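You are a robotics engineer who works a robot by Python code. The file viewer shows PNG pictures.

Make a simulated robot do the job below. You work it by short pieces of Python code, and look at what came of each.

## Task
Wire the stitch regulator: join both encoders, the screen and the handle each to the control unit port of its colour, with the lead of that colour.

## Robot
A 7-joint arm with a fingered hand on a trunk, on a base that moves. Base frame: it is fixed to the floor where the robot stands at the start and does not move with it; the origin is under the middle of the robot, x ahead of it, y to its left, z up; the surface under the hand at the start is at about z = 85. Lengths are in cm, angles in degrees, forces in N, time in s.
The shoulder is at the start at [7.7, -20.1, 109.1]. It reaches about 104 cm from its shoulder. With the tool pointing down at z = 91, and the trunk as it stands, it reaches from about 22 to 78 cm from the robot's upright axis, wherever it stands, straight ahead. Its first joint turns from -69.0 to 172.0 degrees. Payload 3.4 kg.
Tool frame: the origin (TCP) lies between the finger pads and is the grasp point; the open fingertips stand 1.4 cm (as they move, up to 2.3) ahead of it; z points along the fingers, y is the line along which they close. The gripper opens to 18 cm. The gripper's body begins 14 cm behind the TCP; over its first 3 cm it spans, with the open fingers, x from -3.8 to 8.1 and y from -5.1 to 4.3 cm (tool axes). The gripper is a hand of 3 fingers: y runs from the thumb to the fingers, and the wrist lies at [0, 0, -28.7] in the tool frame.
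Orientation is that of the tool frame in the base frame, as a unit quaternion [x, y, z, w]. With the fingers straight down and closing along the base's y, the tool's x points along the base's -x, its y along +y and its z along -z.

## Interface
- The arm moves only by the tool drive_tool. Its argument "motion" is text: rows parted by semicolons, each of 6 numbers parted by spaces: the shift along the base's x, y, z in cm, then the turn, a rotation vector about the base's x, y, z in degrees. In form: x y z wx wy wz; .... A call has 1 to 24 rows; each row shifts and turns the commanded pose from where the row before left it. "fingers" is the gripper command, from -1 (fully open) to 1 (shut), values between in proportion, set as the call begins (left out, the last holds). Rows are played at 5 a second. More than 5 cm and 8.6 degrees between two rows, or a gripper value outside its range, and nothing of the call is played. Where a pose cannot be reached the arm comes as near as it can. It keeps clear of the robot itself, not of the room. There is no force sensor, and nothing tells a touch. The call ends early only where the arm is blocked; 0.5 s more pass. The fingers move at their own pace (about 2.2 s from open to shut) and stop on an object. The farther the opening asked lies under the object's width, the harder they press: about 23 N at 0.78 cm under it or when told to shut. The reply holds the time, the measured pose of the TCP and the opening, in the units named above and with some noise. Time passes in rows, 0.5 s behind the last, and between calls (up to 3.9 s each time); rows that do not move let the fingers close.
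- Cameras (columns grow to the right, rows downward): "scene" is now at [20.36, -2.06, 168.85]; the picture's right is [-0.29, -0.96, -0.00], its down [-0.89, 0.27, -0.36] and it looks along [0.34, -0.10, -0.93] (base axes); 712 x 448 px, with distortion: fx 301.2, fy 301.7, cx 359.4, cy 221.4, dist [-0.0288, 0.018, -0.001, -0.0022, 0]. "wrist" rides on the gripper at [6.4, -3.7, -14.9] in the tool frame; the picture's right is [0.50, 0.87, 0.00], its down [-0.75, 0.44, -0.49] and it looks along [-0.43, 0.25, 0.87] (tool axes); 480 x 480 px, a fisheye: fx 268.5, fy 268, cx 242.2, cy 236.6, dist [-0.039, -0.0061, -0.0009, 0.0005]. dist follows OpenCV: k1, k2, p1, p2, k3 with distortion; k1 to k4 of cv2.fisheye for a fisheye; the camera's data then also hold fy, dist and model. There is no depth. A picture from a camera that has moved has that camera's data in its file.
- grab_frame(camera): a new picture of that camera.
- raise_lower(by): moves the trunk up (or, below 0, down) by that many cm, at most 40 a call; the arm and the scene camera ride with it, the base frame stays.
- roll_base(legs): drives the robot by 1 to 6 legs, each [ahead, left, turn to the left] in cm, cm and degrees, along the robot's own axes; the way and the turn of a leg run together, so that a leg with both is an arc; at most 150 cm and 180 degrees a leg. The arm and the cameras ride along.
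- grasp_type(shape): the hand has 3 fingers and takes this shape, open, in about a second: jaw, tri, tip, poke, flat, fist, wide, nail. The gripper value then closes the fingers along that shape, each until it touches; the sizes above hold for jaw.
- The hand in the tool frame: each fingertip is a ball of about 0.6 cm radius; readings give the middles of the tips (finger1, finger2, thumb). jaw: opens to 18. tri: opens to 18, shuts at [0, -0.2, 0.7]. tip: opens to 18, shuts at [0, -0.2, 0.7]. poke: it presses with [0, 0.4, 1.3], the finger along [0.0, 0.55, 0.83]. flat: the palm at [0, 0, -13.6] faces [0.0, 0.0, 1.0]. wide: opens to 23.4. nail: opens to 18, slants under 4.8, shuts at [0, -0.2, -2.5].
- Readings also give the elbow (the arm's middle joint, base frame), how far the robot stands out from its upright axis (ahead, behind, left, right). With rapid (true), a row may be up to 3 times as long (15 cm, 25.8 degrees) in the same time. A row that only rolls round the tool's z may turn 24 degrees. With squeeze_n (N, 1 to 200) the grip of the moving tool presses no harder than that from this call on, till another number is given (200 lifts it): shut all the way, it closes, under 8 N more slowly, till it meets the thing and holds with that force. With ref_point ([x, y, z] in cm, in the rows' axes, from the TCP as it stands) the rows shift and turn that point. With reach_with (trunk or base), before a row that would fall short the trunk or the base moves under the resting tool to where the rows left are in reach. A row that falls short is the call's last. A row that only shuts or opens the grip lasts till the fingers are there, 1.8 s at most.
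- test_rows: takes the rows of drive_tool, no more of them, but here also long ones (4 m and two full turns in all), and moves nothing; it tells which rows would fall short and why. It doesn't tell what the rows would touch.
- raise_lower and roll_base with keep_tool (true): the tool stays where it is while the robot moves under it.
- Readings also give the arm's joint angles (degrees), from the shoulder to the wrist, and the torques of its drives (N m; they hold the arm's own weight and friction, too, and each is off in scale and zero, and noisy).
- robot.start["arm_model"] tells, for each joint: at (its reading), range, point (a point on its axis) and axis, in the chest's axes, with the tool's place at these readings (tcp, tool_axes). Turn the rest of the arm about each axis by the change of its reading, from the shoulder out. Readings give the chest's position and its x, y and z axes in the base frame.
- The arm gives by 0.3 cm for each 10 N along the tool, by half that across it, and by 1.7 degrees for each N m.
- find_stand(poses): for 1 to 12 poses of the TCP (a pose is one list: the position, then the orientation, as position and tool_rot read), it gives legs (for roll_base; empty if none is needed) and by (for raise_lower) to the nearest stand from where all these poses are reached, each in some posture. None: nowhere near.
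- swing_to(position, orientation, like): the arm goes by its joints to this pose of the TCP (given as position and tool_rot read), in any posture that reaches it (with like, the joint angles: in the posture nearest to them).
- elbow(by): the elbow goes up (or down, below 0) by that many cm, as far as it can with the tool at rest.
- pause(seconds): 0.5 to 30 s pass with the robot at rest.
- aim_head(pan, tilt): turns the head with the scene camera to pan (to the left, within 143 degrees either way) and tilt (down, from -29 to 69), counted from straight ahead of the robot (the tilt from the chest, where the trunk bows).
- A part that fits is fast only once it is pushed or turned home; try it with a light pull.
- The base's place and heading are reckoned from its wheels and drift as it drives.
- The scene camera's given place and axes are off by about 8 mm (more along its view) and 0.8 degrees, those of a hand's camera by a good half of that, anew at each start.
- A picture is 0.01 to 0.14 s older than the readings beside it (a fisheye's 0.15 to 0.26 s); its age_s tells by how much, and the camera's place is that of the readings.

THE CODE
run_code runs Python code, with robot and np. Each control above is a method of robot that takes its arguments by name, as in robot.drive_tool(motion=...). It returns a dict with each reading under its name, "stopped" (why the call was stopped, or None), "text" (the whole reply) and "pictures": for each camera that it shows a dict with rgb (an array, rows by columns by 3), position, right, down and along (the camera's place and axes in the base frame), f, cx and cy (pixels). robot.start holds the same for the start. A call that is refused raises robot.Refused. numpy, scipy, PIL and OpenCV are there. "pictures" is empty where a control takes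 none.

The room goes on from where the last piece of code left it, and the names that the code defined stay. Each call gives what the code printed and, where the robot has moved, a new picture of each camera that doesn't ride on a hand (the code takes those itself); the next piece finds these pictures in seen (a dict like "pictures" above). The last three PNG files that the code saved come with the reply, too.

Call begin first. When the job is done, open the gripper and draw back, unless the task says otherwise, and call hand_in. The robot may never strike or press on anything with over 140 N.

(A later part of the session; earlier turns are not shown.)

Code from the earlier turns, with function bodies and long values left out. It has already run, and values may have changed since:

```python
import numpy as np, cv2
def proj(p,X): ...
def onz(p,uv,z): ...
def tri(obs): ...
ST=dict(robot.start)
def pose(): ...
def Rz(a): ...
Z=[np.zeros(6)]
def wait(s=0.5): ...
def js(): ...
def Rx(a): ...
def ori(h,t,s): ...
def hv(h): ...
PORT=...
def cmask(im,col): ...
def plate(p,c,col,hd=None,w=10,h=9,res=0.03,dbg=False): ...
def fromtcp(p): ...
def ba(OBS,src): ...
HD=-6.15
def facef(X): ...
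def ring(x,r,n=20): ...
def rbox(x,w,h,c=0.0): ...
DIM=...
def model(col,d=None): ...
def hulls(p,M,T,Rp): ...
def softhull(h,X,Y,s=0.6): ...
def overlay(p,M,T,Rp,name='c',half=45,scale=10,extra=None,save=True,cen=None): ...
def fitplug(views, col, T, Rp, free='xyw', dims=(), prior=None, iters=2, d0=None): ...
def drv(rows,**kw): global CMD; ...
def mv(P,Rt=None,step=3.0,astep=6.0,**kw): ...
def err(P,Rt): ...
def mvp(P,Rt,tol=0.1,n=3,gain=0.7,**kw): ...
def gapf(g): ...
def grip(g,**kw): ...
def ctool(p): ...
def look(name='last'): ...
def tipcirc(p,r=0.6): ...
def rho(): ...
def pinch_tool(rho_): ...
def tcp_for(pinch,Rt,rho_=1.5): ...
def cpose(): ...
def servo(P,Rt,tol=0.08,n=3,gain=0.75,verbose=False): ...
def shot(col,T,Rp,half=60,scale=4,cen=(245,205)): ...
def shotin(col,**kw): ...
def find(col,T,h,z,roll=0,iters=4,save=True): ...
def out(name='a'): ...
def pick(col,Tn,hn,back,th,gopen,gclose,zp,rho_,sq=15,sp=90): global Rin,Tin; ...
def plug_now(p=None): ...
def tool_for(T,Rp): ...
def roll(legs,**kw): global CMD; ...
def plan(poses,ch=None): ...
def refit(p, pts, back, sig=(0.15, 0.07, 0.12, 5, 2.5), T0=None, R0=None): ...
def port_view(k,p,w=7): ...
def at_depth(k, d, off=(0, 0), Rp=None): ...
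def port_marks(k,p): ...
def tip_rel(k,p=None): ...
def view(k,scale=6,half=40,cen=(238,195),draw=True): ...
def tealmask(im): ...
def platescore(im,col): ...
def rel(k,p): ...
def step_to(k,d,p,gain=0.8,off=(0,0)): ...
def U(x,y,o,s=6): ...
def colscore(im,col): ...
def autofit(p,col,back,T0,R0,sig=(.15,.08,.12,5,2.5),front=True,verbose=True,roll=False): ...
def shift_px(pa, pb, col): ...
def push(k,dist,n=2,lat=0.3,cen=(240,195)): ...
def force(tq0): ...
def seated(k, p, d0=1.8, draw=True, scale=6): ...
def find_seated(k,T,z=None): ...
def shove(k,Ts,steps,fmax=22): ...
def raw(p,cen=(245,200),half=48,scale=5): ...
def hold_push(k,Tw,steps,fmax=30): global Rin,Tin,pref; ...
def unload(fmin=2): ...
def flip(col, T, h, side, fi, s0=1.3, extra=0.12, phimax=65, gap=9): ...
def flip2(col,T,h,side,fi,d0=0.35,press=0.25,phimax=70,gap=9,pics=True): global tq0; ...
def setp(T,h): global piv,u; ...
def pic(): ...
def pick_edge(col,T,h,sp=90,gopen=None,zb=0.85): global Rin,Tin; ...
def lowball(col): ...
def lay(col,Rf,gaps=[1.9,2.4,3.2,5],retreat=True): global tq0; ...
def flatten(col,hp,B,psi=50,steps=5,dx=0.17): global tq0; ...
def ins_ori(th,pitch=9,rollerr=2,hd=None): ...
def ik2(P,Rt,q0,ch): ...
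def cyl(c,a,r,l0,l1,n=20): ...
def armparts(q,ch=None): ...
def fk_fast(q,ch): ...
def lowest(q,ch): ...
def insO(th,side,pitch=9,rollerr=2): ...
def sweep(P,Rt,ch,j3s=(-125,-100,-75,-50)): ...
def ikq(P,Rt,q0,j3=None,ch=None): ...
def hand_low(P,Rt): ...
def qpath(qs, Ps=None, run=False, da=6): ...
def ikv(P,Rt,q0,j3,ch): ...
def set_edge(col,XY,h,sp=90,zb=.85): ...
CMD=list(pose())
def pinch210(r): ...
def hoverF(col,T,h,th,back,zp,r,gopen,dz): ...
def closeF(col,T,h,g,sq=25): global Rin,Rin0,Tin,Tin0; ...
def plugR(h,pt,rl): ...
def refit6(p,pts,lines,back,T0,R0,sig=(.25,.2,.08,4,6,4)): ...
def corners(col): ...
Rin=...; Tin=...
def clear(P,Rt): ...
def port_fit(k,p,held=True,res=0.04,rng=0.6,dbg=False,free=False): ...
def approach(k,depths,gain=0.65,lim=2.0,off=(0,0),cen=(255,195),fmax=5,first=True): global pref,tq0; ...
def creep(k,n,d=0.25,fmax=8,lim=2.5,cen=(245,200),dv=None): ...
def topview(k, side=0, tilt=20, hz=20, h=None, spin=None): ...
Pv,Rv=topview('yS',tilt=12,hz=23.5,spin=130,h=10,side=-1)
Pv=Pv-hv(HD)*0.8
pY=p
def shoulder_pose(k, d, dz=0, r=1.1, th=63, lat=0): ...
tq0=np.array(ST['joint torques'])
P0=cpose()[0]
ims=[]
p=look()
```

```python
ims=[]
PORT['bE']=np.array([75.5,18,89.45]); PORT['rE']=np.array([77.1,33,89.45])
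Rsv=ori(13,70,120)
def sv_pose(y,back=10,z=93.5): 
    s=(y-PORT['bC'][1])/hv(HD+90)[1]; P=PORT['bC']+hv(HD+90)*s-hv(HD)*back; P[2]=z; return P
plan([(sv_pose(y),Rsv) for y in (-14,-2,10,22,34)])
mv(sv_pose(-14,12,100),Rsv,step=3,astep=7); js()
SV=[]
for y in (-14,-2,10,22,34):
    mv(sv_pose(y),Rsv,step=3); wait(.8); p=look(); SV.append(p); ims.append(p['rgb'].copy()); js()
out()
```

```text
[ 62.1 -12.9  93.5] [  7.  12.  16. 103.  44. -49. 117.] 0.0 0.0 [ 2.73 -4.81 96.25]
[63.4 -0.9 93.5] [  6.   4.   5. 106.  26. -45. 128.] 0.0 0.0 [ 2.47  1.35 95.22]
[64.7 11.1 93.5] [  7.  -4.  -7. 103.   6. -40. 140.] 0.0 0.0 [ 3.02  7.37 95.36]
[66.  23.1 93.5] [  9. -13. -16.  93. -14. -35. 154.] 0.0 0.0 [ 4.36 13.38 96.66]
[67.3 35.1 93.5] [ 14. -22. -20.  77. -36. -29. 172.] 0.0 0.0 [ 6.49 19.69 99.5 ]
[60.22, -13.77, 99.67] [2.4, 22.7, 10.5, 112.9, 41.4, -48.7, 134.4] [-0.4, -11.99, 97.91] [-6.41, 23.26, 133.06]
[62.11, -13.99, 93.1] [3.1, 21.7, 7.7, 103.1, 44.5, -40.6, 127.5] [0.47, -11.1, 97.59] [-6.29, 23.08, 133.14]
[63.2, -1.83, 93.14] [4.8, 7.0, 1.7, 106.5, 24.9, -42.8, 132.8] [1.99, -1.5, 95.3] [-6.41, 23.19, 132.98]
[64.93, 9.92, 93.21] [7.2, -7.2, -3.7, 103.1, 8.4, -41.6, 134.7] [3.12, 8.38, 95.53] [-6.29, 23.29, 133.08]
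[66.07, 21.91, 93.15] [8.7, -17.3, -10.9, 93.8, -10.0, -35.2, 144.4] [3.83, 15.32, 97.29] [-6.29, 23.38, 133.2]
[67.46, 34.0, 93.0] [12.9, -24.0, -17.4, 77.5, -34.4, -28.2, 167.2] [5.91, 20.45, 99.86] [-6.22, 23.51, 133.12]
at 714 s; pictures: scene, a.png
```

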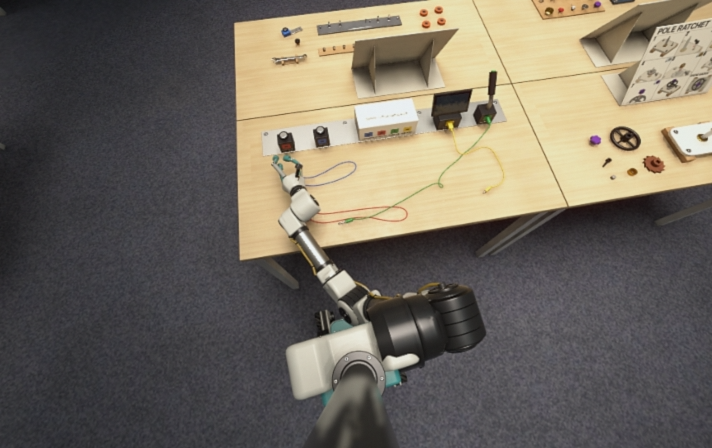

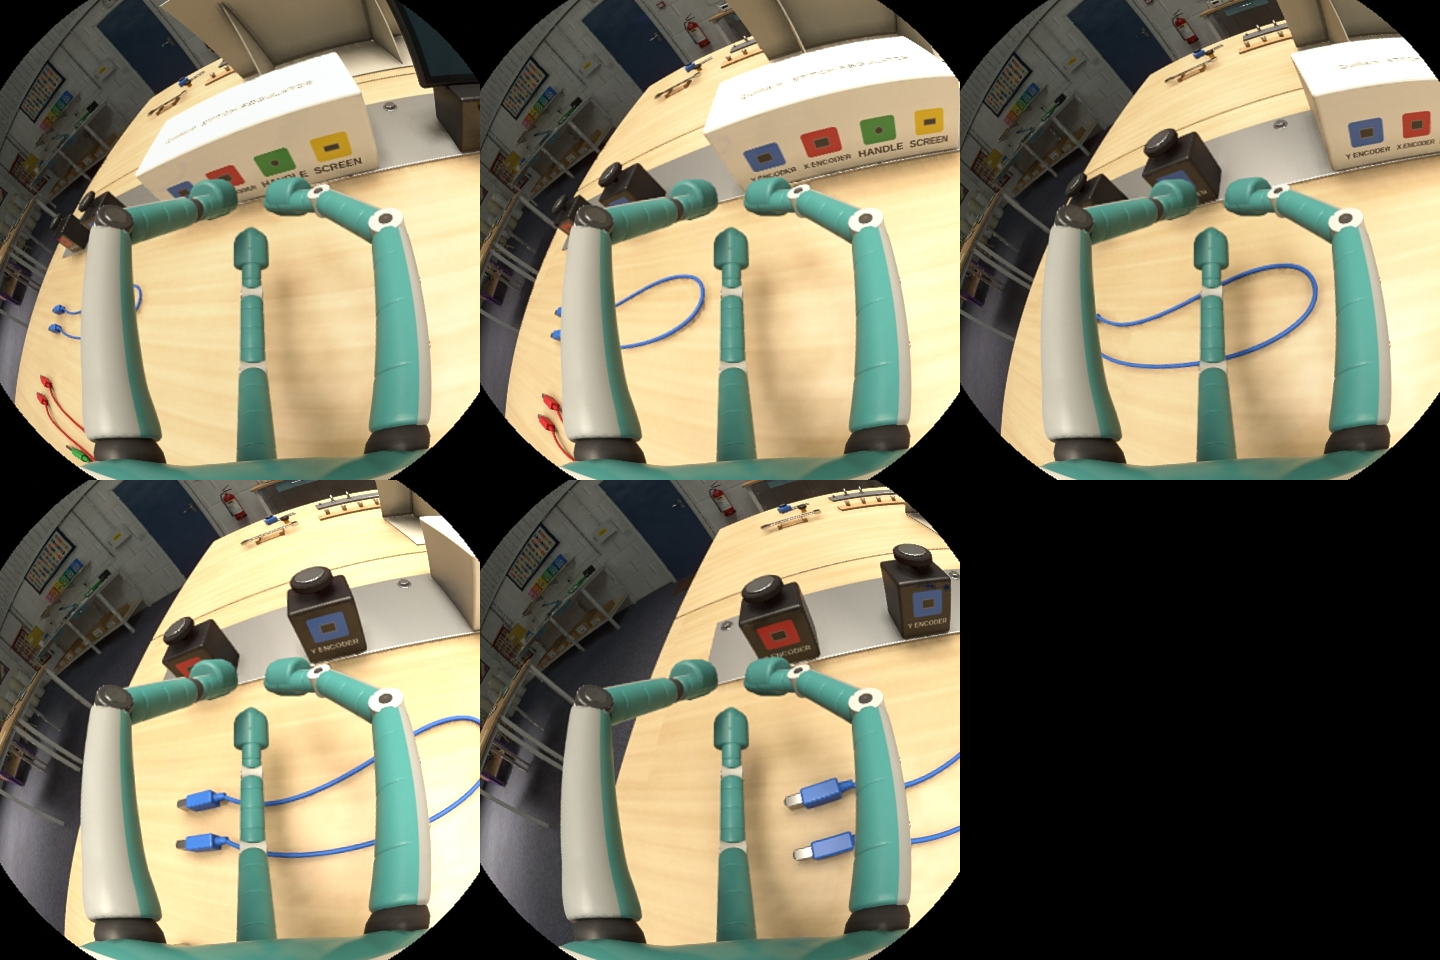

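```python
ims=[]
mv(sv_pose(27,back=9,z=92.8),ori(20,70,130),step=3); wait(.8); p=look(); SV.append(p); ims.append(p['rgb'].copy())
use=dict(yC=[0,1],gC=[0,1],rC=[1,2],bC=[1,2],bE=[3,4,5],rE=[4,5])
for k,ii in use.items():
    obs=[]
    for i in ii:
        d=plate(SV[i],PORT[k],k[0],w=8,h=7)
        obs.append((SV[i],d['uv'])); print('  ',k,i,d['X'],np.round(d['size'],2),round(d['fill'],2),'onz',onz(SV[i],d['uv'],89.45)[0])
    X,res=tri(obs); print(k,X,res,'old',PORT[k])
out()
```

```text
yC 0 [ 71.38 -20.18  89.5 ] [3.39 2.73] 0.99 onz [ 71.45 -20.18  89.45]
   yC 1 [ 71.39 -20.06  89.28] [3.33 2.76] 0.98 onz [ 71.17 -19.92  89.45]
yC [ 71.61 -20.18  89.22] [array([0.3, 0.9]), array([-0.3, -0.9])] old [ 71.39 -20.09  89.32]
   gC 0 [ 71.94 -14.59  89.55] [3.33 2.73] 0.98 onz [ 72.07 -14.56  89.45]
   gC 1 [ 71.95 -14.47  89.33] [3.33 2.7 ] 0.99 onz [ 71.8  -14.42  89.45]
gC [ 72.14 -14.52  89.3 ] [array([0.3, 0.8]), array([-0.3, -0.9])] old [ 71.95 -14.48  89.43]
   rC 1 [72.63 -8.91 89.3 ] [3.39 2.73] 0.99 onz [72.43 -8.9  89.45]
   rC 2 [72.62 -9.   89.09] [3.36 2.76] 0.97 onz [72.19 -8.7  89.45]
rC [72.51 -8.9  89.29] [array([0.2, 0.9]), array([-0.2, -0.9])] old [72.63 -8.93 89.39]
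   bC 1 [73.2  -3.33 89.36] [3.24 2.61] 0.99 onz [73.08 -3.36 89.45]
   bC 2 [73.2  -3.38 89.12] [3.24 2.64] 0.98 onz [72.79 -3.23 89.45]
bC [73.09 -3.33 89.33] [array([0.3, 0.9]), array([-0.3, -1. ])] old [73.19 -3.4  89.46]
   bE 3 [75.3  16.11 89.34] [3.39 2.76] 0.98 onz [75.16 16.11 89.45]
   bE 4 [75.28 15.97 89.31] [3.3  2.73] 0.99 onz [75.11 16.09 89.45]
   bE 5 [75.28 15.96 89.32] [3.36 2.73] 0.99 onz [75.12 16.   89.45]
bE [75.09 16.07 89.48] [array([0.4, 0. ]), array([ 0.2, -0.2]), array([-0.7, -0. ])] old [75.5  18.   89.45]
   rE 4 [76.88 30.92 89.38] [3.54 2.97] 0.96 onz [76.78 30.9  89.45]
   rE 5 [76.88 30.95 89.37] [3.51 2.94] 0.95 onz [76.77 30.89 89.45]
rE [76.8  30.91 89.43] [array([0., 0.]), array([-0., -0.])] old [77.1  33.   89.45]
at 716 s; pictures: scene, a.png
```

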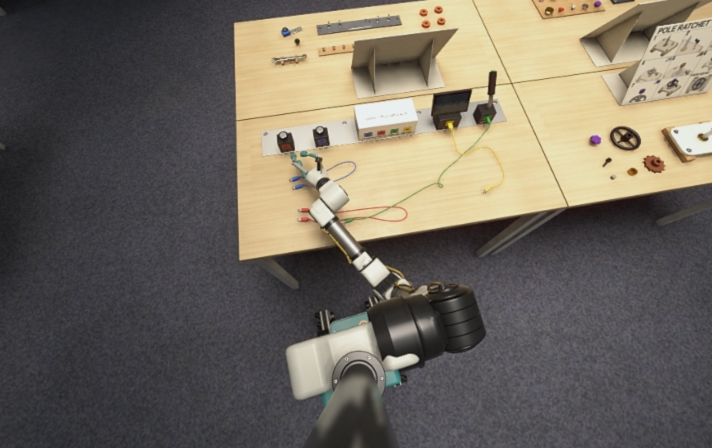

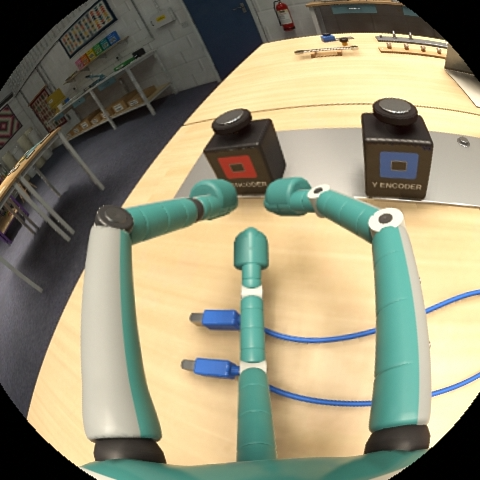

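```python
ims=[]
PORT.update(bC=np.array([73.15,-3.35,89.38]),bE=np.array([75.22,16.03,89.4]),rE=np.array([76.83,30.92,89.4]),rC=np.array([72.58,-8.92,89.38]),gC=np.array([71.97,-14.52,89.4]),yC=np.array([71.39,-20.12,89.4]))
BV=[]
for P,Rt in [(np.array([67.5,32.3,92.5]),ori(25,62,135)),(np.array([62.5,33,92]),ori(60,45,170))]:
    plan([(P,Rt)]); mv(P,Rt,step=2); wait(.8); p=look(); BV.append(p); js()
zc=85.03+.84
for uvs in [(205,321),(195,367)]: print(onz(SV[5],np.array(uvs,float),zc))
for p in BV: ims.append(p['rgb'].copy())
out()
```

```text
[67.5 32.3 92.5] [ 21.  -6. -30.  85.  -3. -45. 144.] 0.0 0.0 [11.34  9.13 98.32]
[67.49, 31.42, 92.32] [20.8, -3.8, -31.2, 86.7, -2.4, -44.8, 146.1] [11.5, 7.56, 98.03] [-6.23, 23.39, 133.08]
[62.5 33.  92. ] [ 46.  20. -56.  88.  55. -57.  90.] 0.0 0.0 [ 23.3   -6.8  108.45]
[62.65, 32.13, 91.69] [45.5, 20.5, -55.1, 89.2, 55.0, -56.8, 90.1] [23.0, -7.45, 108.49] [-6.24, 23.21, 133.08]
[[62.72 31.67 85.87]]
[[58.82 31.44 85.87]]
at 722 s; pictures: scene, a.png
```

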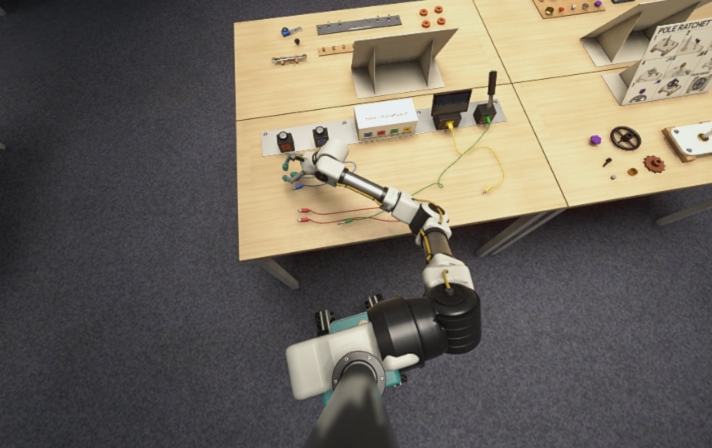

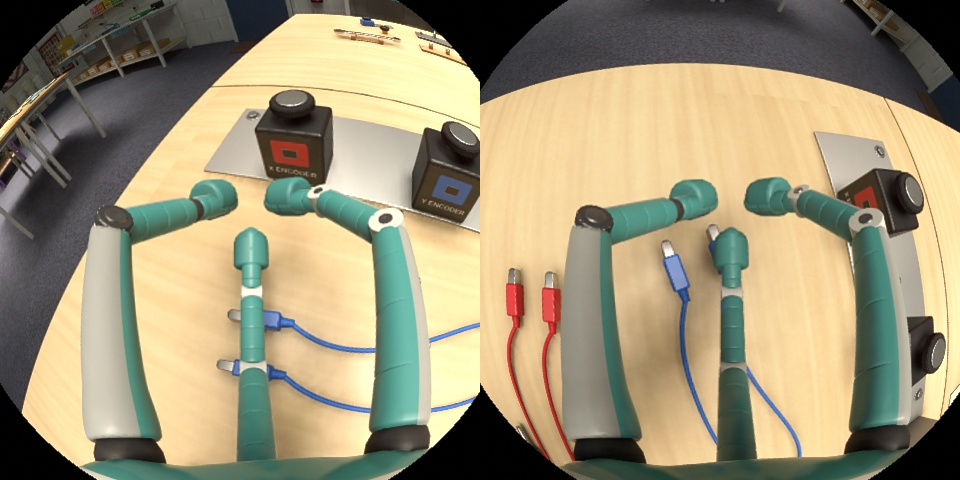

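```python
ims=[]
CMD=list(pose())
mv(np.array([65.5,32,91.5]),ori(70,42,172),step=2); wait(.8); p=look(); BV.append(p); js(); ims.append(p['rgb'].copy())
Rb=lambda h: Rz(h)*Rx(90)
T1,R1,d1,c1=fitplug([BV[2],SV[4]],'b',np.array([62.6,31.6,zc]),Rb(103),'xyzwu',dims=('L','W','H'),iters=4)
T2,R2,d2,c2=fitplug([BV[2],BV[1]],'b',np.array([58.7,31.4,zc]),Rb(98),'xyzwu',dims=('L','W','H'),iters=4)
for T,Rr,d,c in [(T1,R1,d1,c1),(T2,R2,d2,c2)]:
    print(T,Rr.as_euler('ZYX',degrees=True),{k:round(v,2) for k,v in d.items()},c)
for q in (BV[2],SV[4]): ims.append(overlay(q,model('b',d1),T1,R1,half=40,scale=6,save=False))
for q in (BV[2],BV[1],SV[3]): ims.append(overlay(q,model('b',d2),T2,R2,half=40,scale=6,save=False))
out()
```

```text
[65.27, 31.71, 91.46] [53.8, 16.7, -56.2, 74.9, 69.4, -60.8, 68.8] [26.83, -5.03, 112.55] [-6.2, 23.23, 133.08]
[63.09 31.77 85.39] [95.29  0.   89.37] {'L': np.float64(2.9), 'W': np.float64(1.27), 'H': np.float64(1.32), 'tl': 1.3, 'tw': 1.15, 'th': 0.8} 116.38455651421766
[59.09 31.19 86.32] [95.79  0.   90.51] {'L': np.float64(2.77), 'W': np.float64(1.9), 'H': np.float64(1.21), 'tl': 1.3, 'tw': 1.15, 'th': 0.8} 253.30922495933717
at 725 s; pictures: scene, a.png
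```

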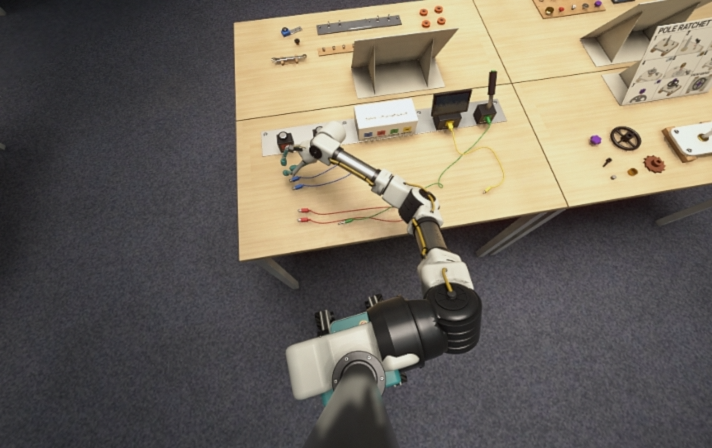

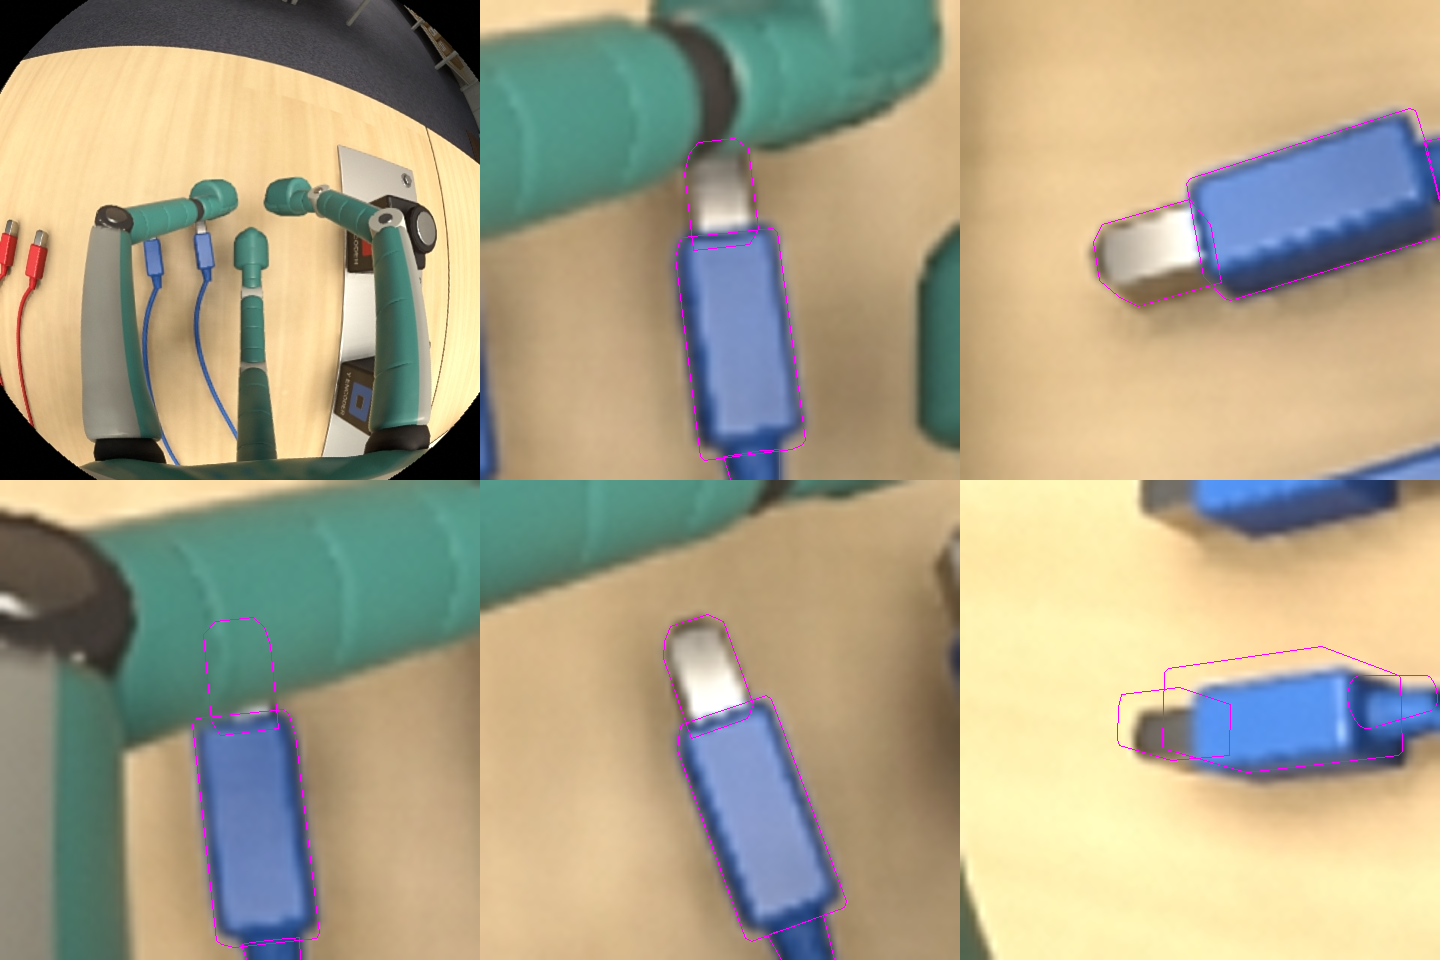

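```python
ims=[]
for T0,views in [(np.array([62.9,31.7,zc]),[BV[2],SV[3]]),(np.array([58.9,31.3,zc]),[BV[2],BV[1],SV[3]])]:
    T_,R_,d_,c_=fitplug(views,'b',T0,Rb(95.5),'xyzw',dims=('L','W','H'),iters=4)
    print(T_,R_.as_euler('ZYX',degrees=True),{k:round(float(v),2) for k,v in d_.items()},c_)
    for q in views: ims.append(overlay(q,model('b',d_),T_,R_,half=40,scale=6,save=False))
out()
print('Tin',Tin,Rin.as_matrix())
print((Rin.inv()).apply(pinch210(1.15)-Tin))
```

```text
[63.07 31.8  85.64] [94.84  0.   90.  ] {'L': 2.85, 'W': 1.14, 'H': 1.3, 'tl': 1.3, 'tw': 1.15, 'th': 0.8} 82.34924259086915
[59.08 31.33 85.84] [95.19  0.   90.  ] {'L': 2.92, 'W': 0.96, 'H': 1.28, 'tl': 1.3, 'tw': 1.15, 'th': 0.8} 303.45931999463835
Tin [0.02 0.03 2.56] [[ 0.31 -0.79  0.53]
 [ 0.13 -0.51 -0.85]
 [ 0.94  0.33 -0.06]]
[-1.95 -0.04  0.1 ]
at 725 s; pictures: a.png
```

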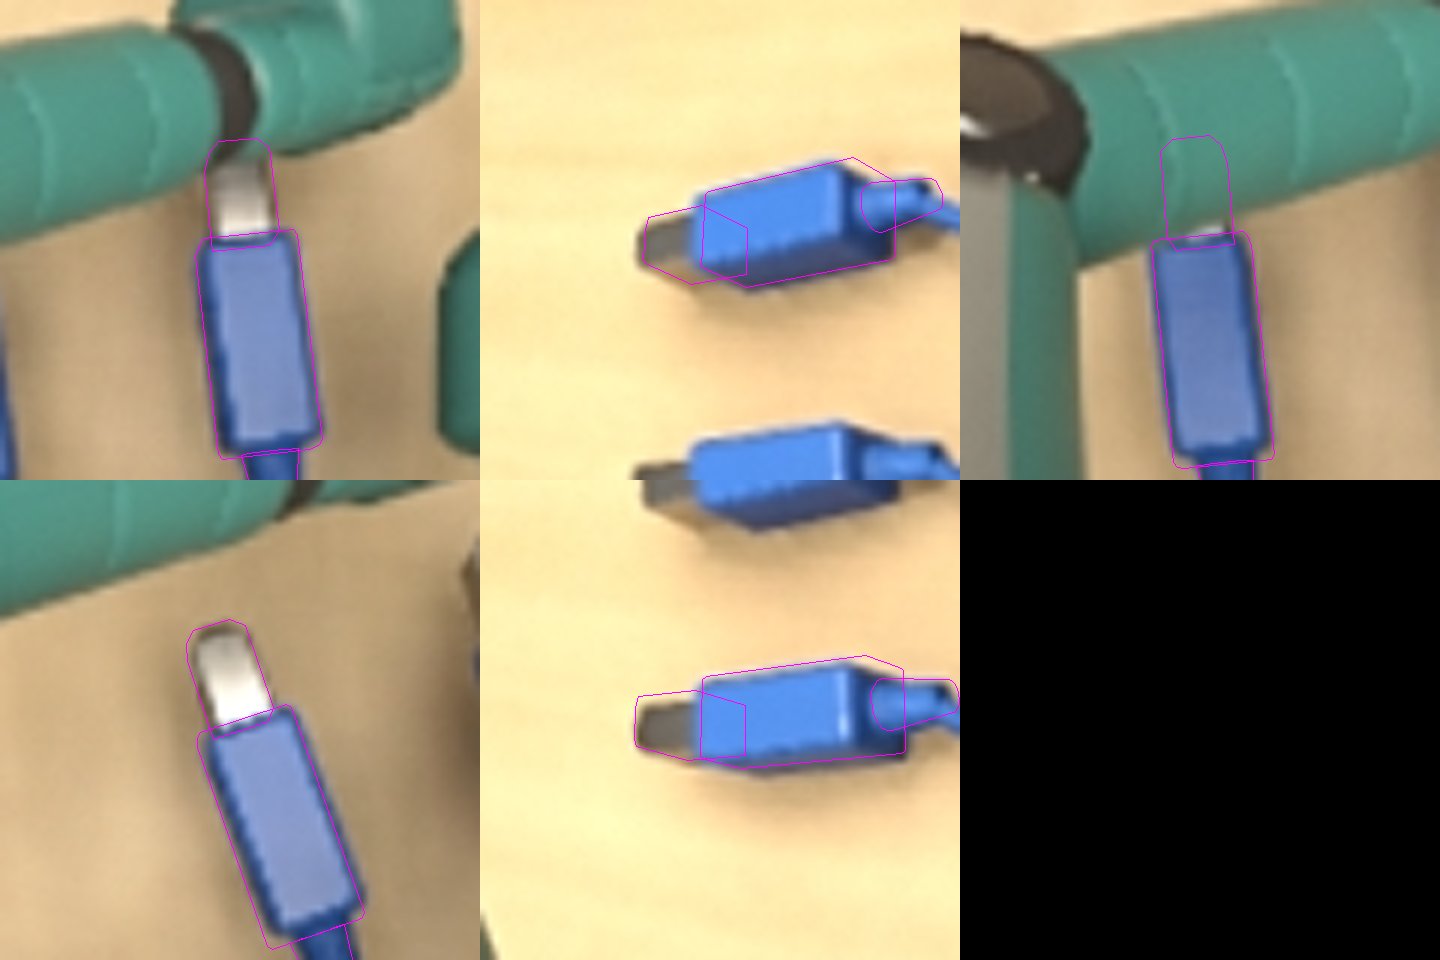

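```python
ims=[]
DIM['b'].update(L=2.8,W=1.65,H=1.27); DIM['r'].update(L=2.8,W=1.65,H=1.27)
def wire(p,col,T,Rp,half=30,scale=12,cen=None,tips=False):
    d=DIM[col]; c=np.round(proj(p,T+Rp.apply([-1.2,0,0]))[0] if cen is None else cen).astype(int); x0,y0=c-half
    im=cv2.resize(p['rgb'][y0:y0+2*half,x0:x0+2*half],None,fx=scale,fy=scale,interpolation=cv2.INTER_CUBIC).copy()
    px=lambda m: tuple(np.round((proj(p,T+Rp.apply(m))[0]-[x0,y0]+.5)*scale).astype(int))
    for (xa,xb,W,H,cl) in [(-d['L'],0,d['W']/2-.03,d['H']/2-.03,(255,0,255)),(0,d['tl'],d['tw']/2,d['th']/2,(255,255,255))]:
        q=[(-W,-H),(W,-H),(W,H),(-W,H)]
        for i in range(4):
            a,b=q[i],q[(i+1)%4]
            for m,n in [((xa,*a),(xa,*b)),((xb,*a),(xb,*b)),((xa,*a),(xb,*a))]: cv2.line(im,px(m),px(n),cl,1)
    cv2.circle(im,px([-d['L']-1,0,0]),4,(255,0,255),1)
    for x in range((x0+9)//10*10,x0+2*half,10):
        X=int((x-x0+.5)*scale); cv2.line(im,(X,0),(X,8),(0,0,0),1); cv2.putText(im,str(x),(X-12,20),0,0.4,(0,0,0),1)
    for y in range((y0+9)//10*10,y0+2*half,10):
        Y=int((y-y0+.5)*scale); cv2.line(im,(0,Y),(8,Y),(0,0,0),1); cv2.putText(im,str(y),(10,Y+4),0,0.4,(0,0,0),1)
    return im
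zc=85.03+.825
for q in (SV[3],SV[4],BV[2]):
    T_,R_,_,c_=fitplug([q],'b',np.array([62.9,31.7,zc]),Rb(95.5),'xyw',iters=3); print(T_,R_.as_euler('ZYX',degrees=True),c_)
    ims.append(wire(q,'b',T_,R_,half=32,scale=8))
out()
```

```text
[62.98 31.73 85.86] [93.44  0.   90.  ] 33.63019069502394
[62.92 31.63 85.86] [95.28  0.   90.  ] 87.18681189738301
[63.03 31.68 85.86] [95.74  0.   90.  ] 55.77135701498642
at 725 s; pictures: a.png
```

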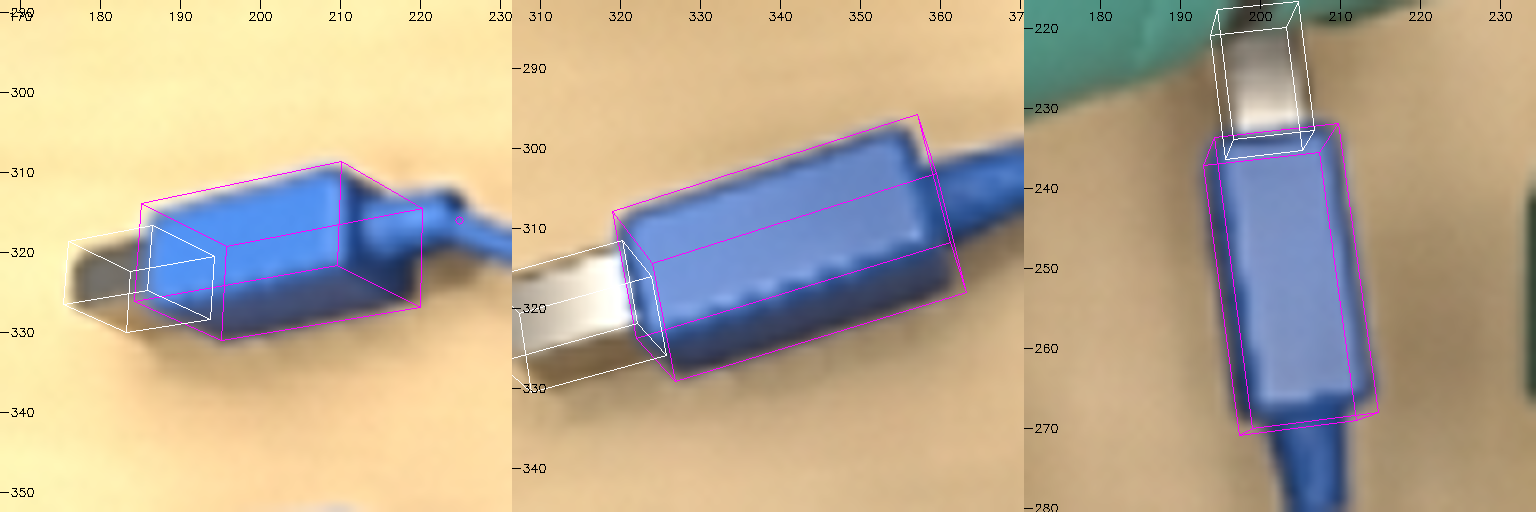

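```python
ims=[]
for c_ in 'rb': DIM[c_].update(L=2.7,W=1.6,H=1.24)
zc=85.03+.8
Tb1,Rr,_,_=fitplug([BV[2],SV[4],SV[3]],'b',np.array([62.95,31.7,zc]),Rb(95.5),'xyw',iters=3); hb1=Rr.as_euler('ZYX',degrees=True)[0]
Tb2,Rr,_,_=fitplug([BV[2],BV[1],SV[3]],'b',np.array([59,31.3,zc]),Rb(95.5),'xyw',iters=3); hb2=Rr.as_euler('ZYX',degrees=True)[0]
print(Tb1,hb1,Tb2,hb2)
HF=lambda T,h,dz,th=62,back=2.0,zp=85.95: hoverF('b',T,h,th,back,zp,1.3,2.4,dz)
Pg,Rg=HF(Tb1,hb1,0); print(clear(Pg,Rg))
Rin_=Rg.inv()*Rz(hb1)*Rx(-90); Tin_=Rg.inv().apply(Tb1-Pg)
def tf_(T,Rp): Rt=Rp*Rin_.inv(); return np.array(T)-Rt.apply(Tin_),Rt
way=[((62.9,31.7,91),(95,0,0)),((62,24,93),(70,-6,5)),((62,16,93.5),(45,-8,25)),((63,8,93.5),(20,0,55)),((64,2,93),(3,5,75)),((65,-2.5,92),(HD,9,88)),((70,-3,89.4),(HD,7,90))]
plan([(Pg,Rg)]+[tf_(T,plugR(*a)) for T,a in way])
print([clear(*tf_(T,plugR(*a))) for T,a in way])
mv(*HF(Tb1,hb1,4.5),step=2,astep=6,fingers=gapf(2.4),squeeze_n=200); js(); servo(*HF(Tb1,hb1,2.5),n=2)
wait(.5); p=look(); ims.append(overlay(p,model('b'),Tb1,Rb(hb1),half=60,scale=4,extra=tipcirc(p),save=False,cen=(240,225))); ims.append(p['rgb'].copy()); js(); out()
```

```text
[63.   31.61 85.83] 94.9319011084831 [59.09 31.18 85.83] 95.34398846690799
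(np.float64(1.87), np.float64(4.18))
[63.2 29.3 86.9] [ 61.   2. -30.  20.  90. -79. -38.] 0.55 2.4 [ 30.37   3.75 116.62]
[63.1 29.4 92. ] [ 62.   7. -40.  31. 100. -80. -30.] 0.0 0.0 [ 30.37   0.93 116.79]
[61.3 21.7 93.8] [ 34.  27. -30.  82.  94. -59.   4.] 0.0 0.0 [ 17.46 -12.45 105.57]
[60.6 14.  94.1] [ 19.  30. -18.  95.  87. -49.  33.] 0.0 0.0 [  9.31 -15.12 102.12]
[61.1  6.4 94.1] [ 11.  32. -12. 101.  79. -39.  73.] 0.0 0.0 [  4.41 -16.5  101.18]
[61.8  0.9 93.5] [  4.  24.  -2. 102.  68. -34.  96.] 0.0 0.0 [  0.75 -12.    98.02]
[62.6 -3.3 92.4] [  2.  17.   4. 100.  64. -31. 107.] 0.0 0.0 [-0.01 -8.25 96.51]
[67.6 -3.8 89.7] [ 10.  23.  -4.  86.  85. -23.  91.] 0.0 0.0 [  4.88 -11.25  98.58]
[(np.float64(7.04), np.float64(9.35)), (np.float64(7.57), np.float64(9.6)), (np.float64(5.93), np.float64(8.77)), (np.float64(4.75), np.float64(8.31)), (np.float64(3.84), np.float64(6.58)), (np.float64(3.01), np.float64(4.84)), (np.float64(-0.02), np.float64(1.4))]
[63.1, 29.14, 91.23] [60.1, 8.3, -41.0, 34.5, 100.8, -79.3, -29.3] [29.77, 0.14, 115.9] [-6.07, 23.26, 133.08]
[63.08, 29.29, 89.53] [60.6, 3.9, -31.7, 26.3, 91.6, -81.8, -34.1] [30.27, 2.37, 116.37] [-6.05, 23.26, 133.08]
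at 730 s; pictures: scene, a.png
```

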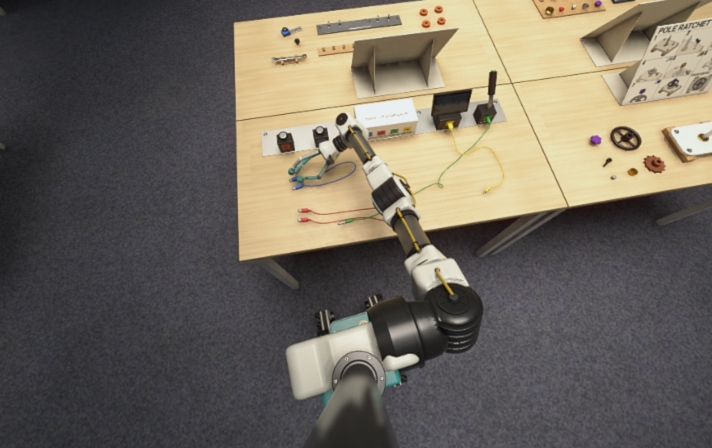

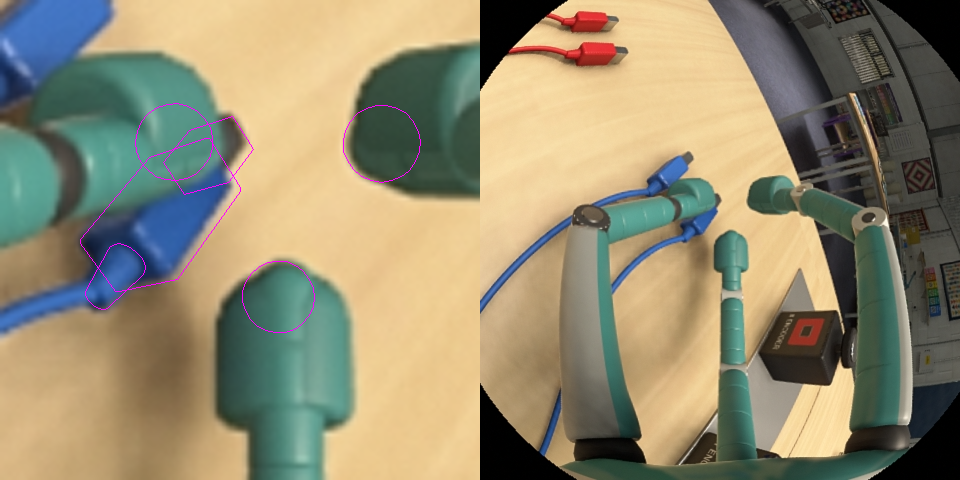

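```python
ims=[]
mv(CMD[0]+[0,0,2],step=1)
roll([[5,0,0]],keep_tool=True)
servo(*HF(Tb1,hb1,4.5),n=2); wait(.5); p=look(); js()
ims.append(overlay(p,model('b'),Tb1,Rb(hb1),half=60,scale=4,extra=tipcirc(p),save=False,cen=(220,240)))
Tq,hq=find('b',Tb1,hb1,zc,roll=90); 
Tq2,hq2=find('b',Tb2,hb2,zc,roll=90); 
plan([HF(Tb1,hb1,0)]); out()
```

```text
[-2.09, 23.6, 0.3]
[62.69, 29.39, 91.88] [43.7, 13.2, -29.4, 65.9, 88.4, -81.3, -13.5] [28.14, -3.62, 107.59] [-1.24, 23.25, 133.17]
[63.07, 29.42, 91.4] [44.5, 12.7, -29.4, 63.6, 88.4, -81.3, -14.8] [28.57, -3.58, 107.83] [-1.24, 23.25, 133.17]
find [62.83 31.71 85.83] 96.1 260.9
find [58.95 31.32 85.83] 94.2 149.2
[63.2 29.3 86.9] [ 51.  15. -45.  50. 103. -74. -25.] 0.0 0.0 [ 30.94  -3.97 110.72]
at 738 s; pictures: scene, a.png
```

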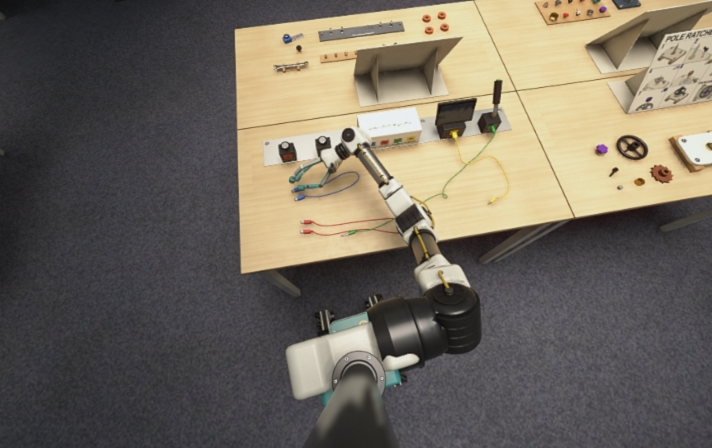

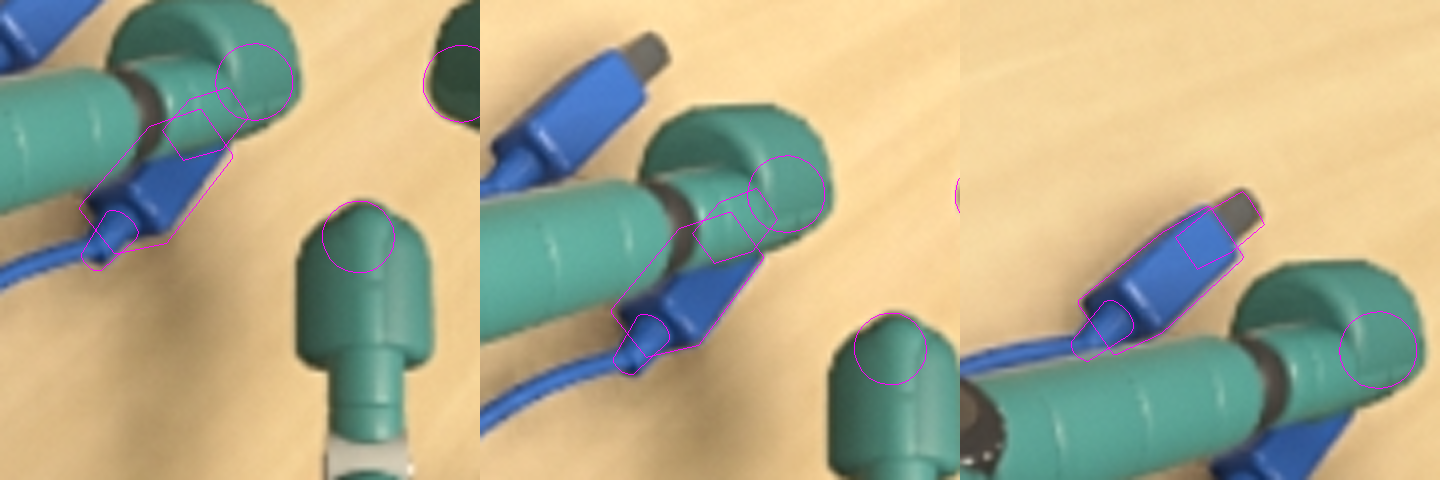

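```python
ims=[]
Tb1=Tb1+[-.15,.1,0]; Tb2=Tb2+[-.14,.12,0]
def shotw(col,T,h,cen=(243,210),half=50,scale=5):
    wait(.5); p=look(); ims.append(overlay(p,model(col),T,Rz(h)*Rx(90),half=half,scale=scale,extra=tipcirc(p),save=False,cen=cen)); return p
servo(*HF(Tb1,hb1,1.3),n=2); shotw('b',Tb1,hb1); tqa=np.array(ST['joint torques'])
print(servo(*HF(Tb1,hb1,0),n=2)); p=shotw('b',Tb1,hb1); print(force(tqa),p['ct'][0]+p['ct'][1].apply(p['tips'])); raw(p,cen=(243,210),half=50); out()
```

```text
(array([-0.01,  0.02, -0.02]), array([0.11, 0.24, 0.05]))
[-0.07  0.15 -0.19] [[62.87 30.8  88.18]
 [64.69 29.7  85.72]
 [61.39 29.41 85.7 ]]
at 742 s; pictures: scene, a.png
```

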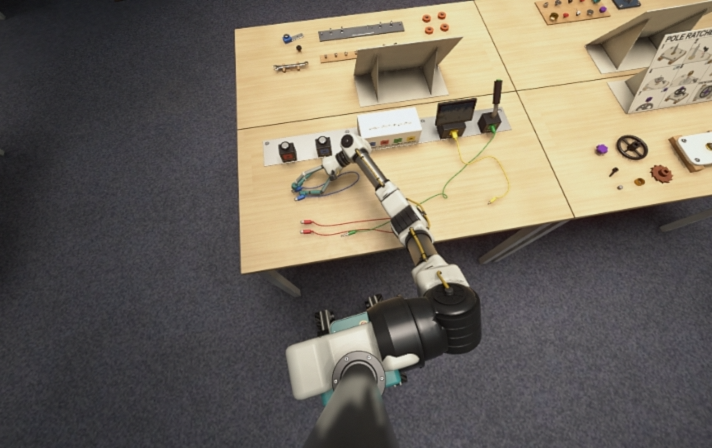

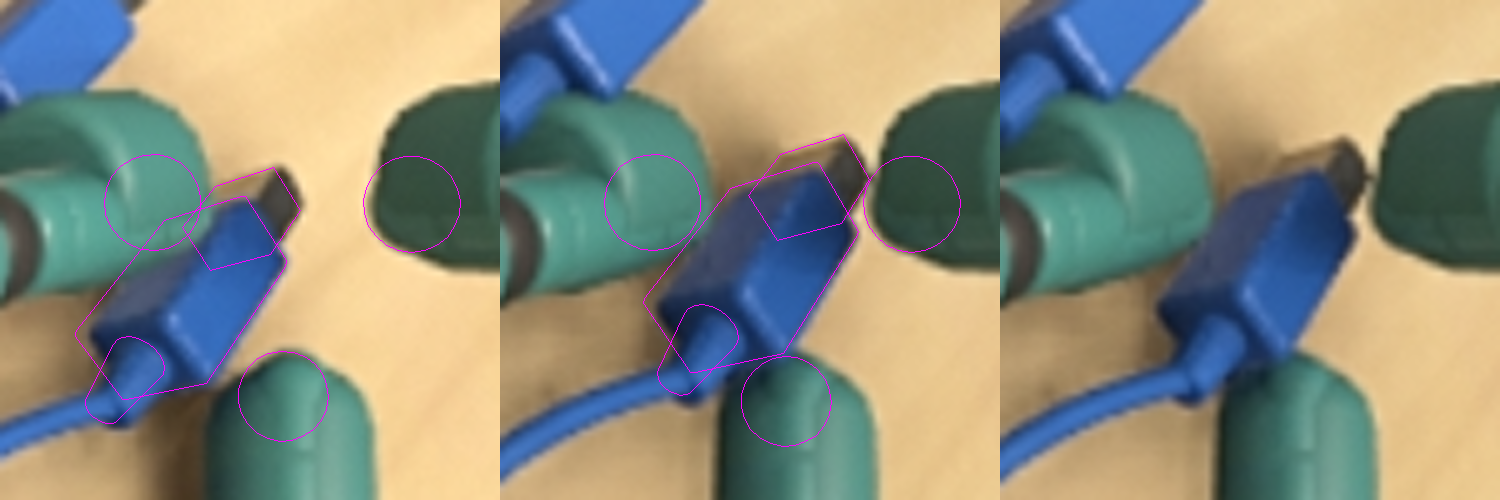

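```python
ims=[]
closeF('b',Tb1,hb1,1.0)
p=shotin('b',half=50,scale=5,cen=(243,210))
mv(CMD[0]+[0,0,3],step=.75); wait(.5)
p=shotin('b',half=50,scale=5,cen=(243,210)); raw(p,cen=(243,210),half=50); out()
```

```text
pinch point in plug frame [-2.   -0.21 -0.  ]
ct [63.05 29.38 86.87] gap 1.19 (array([0.56, 1.25, 1.25]), array([0.49, 0.68, 0.69])) [22.72, 1.18, 3.53, 8.07, 0.35, 0.01, -0.12]
ct [63.07 29.38 89.81] gap 1.32 (array([0.51, 1.25, 1.25]), array([0.44, 0.68, 0.69])) [23.0, 0.79, 4.02, 7.98, 0.44, 0.12, -0.16]
at 747 s; pictures: scene, a.png
```

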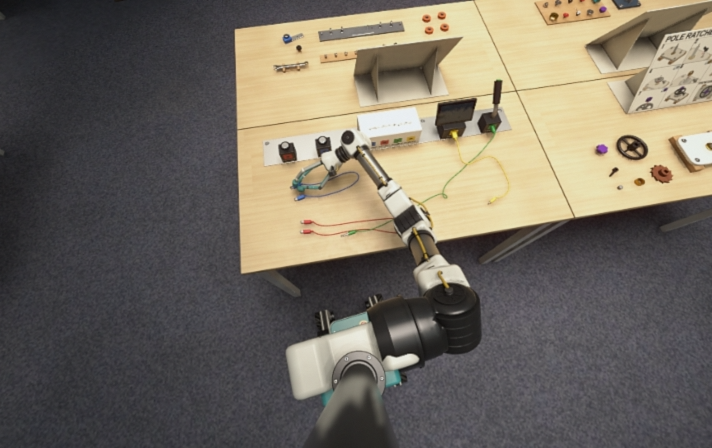

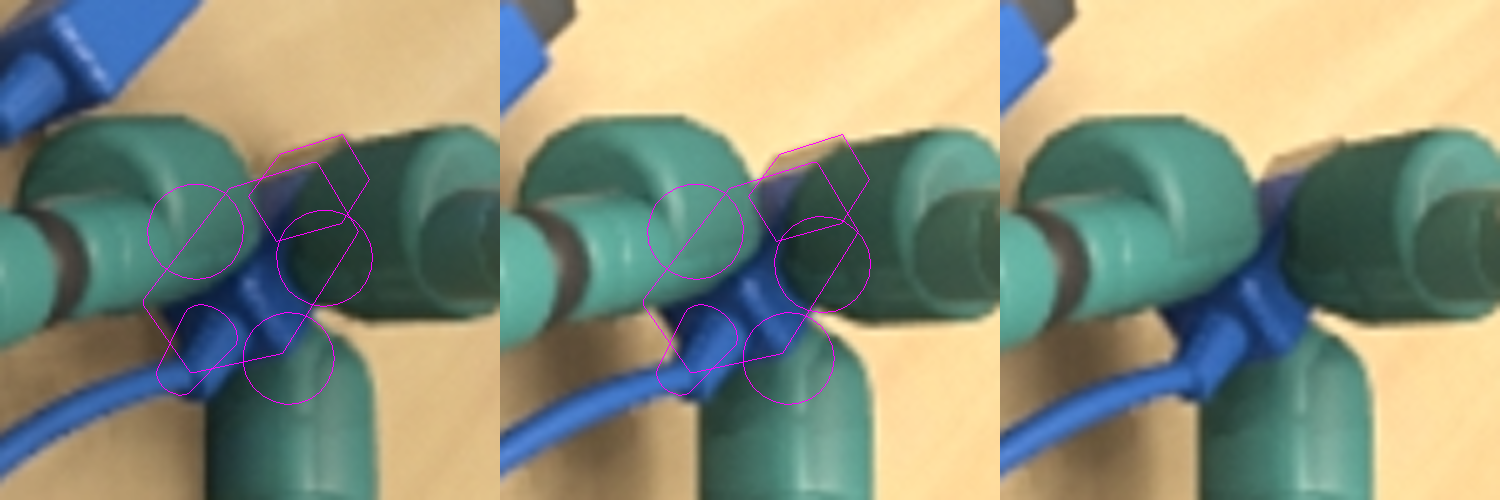

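```python
ims=[]
way=[((62.5,31,92),(93,0,0)),((62,24,93.5),(70,-6,5)),((62,16,94),(45,-8,25)),((63,8,94),(20,0,55)),((64,2,93.5),(3,5,75)),((65,-2.5,92.5),(HD,10,88))]
poses=[tool_for(T,plugR(*a)) for T,a in way]; plan(poses)
for i,(P,Rt) in enumerate(poses):
    mv(P,Rt,step=2.5,astep=6); js()
    if i in (1,3,5): wait(.5); p=look(); ims.append(p['rgb'].copy())
raw(p,cen=(243,210)); ims.append(wire(p,'b',*plug_now(p),half=40,scale=6,cen=(243,212))); print(rho(),ST['finger_gap']); out()
```

```text
[62.6 28.7 93. ] [ 49.  22. -45.  68. 103. -71. -12.] 0.0 0.0 [ 29.4   -8.76 110.75]
[61.3 21.7 94.3] [ 27.  32. -29.  94.  92. -56.  10.] 0.0 0.0 [ 18.26 -15.3  104.47]
[60.6 14.  94.6] [ 12.  34. -17. 105.  85. -46.  37.] 0.0 0.0 [  9.8  -17.42 102.  ]
[61.1  6.4 94.6] [  2.  35.  -9. 110.  77. -37.  77.] 0.0 0.0 [  4.65 -18.16 101.37]
[61.7  0.9 94. ] [ -4.  23.   2. 111.  67. -35.  97.] 0.0 0.0 [  0.81 -11.81  97.64]
[62.6 -3.3 92.9] [ -5.  16.   7. 109.  62. -34. 109.] 0.0 0.0 [ 0.24 -7.62 96.12]
[62.84, 28.62, 92.77] [42.5, 14.3, -28.2, 69.2, 87.5, -81.0, -10.6] [27.75, -4.55, 107.08] [-1.24, 23.24, 133.17]
[61.36, 21.78, 94.34] [23.6, 23.9, -19.3, 94.9, 83.9, -65.1, 9.8] [17.24, -11.15, 101.67] [-1.34, 23.06, 133.14]
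[60.74, 13.92, 94.37] [9.5, 26.2, -9.0, 105.5, 79.3, -54.4, 35.8] [9.34, -12.89, 99.34] [-1.34, 23.03, 133.17]
[61.01, 6.31, 94.51] [1.6, 22.9, 0.9, 109.9, 72.4, -50.6, 71.8] [4.37, -11.69, 97.86] [-1.38, 23.13, 133.14]
[61.8, 0.84, 94.04] [-3.0, 14.6, 8.3, 111.1, 65.4, -44.5, 91.8] [1.55, -6.49, 95.92] [-1.4, 23.16, 133.14]
[62.66, -3.33, 92.93] [-3.2, 8.7, 13.2, 109.4, 61.5, -41.7, 103.3] [1.39, -2.85, 95.02] [-1.39, 23.18, 133.14]
(array([0.55, 1.25, 1.27]), array([0.51, 0.68, 0.6 ])) 1.35
at 757 s; pictures: scene, a.png
```

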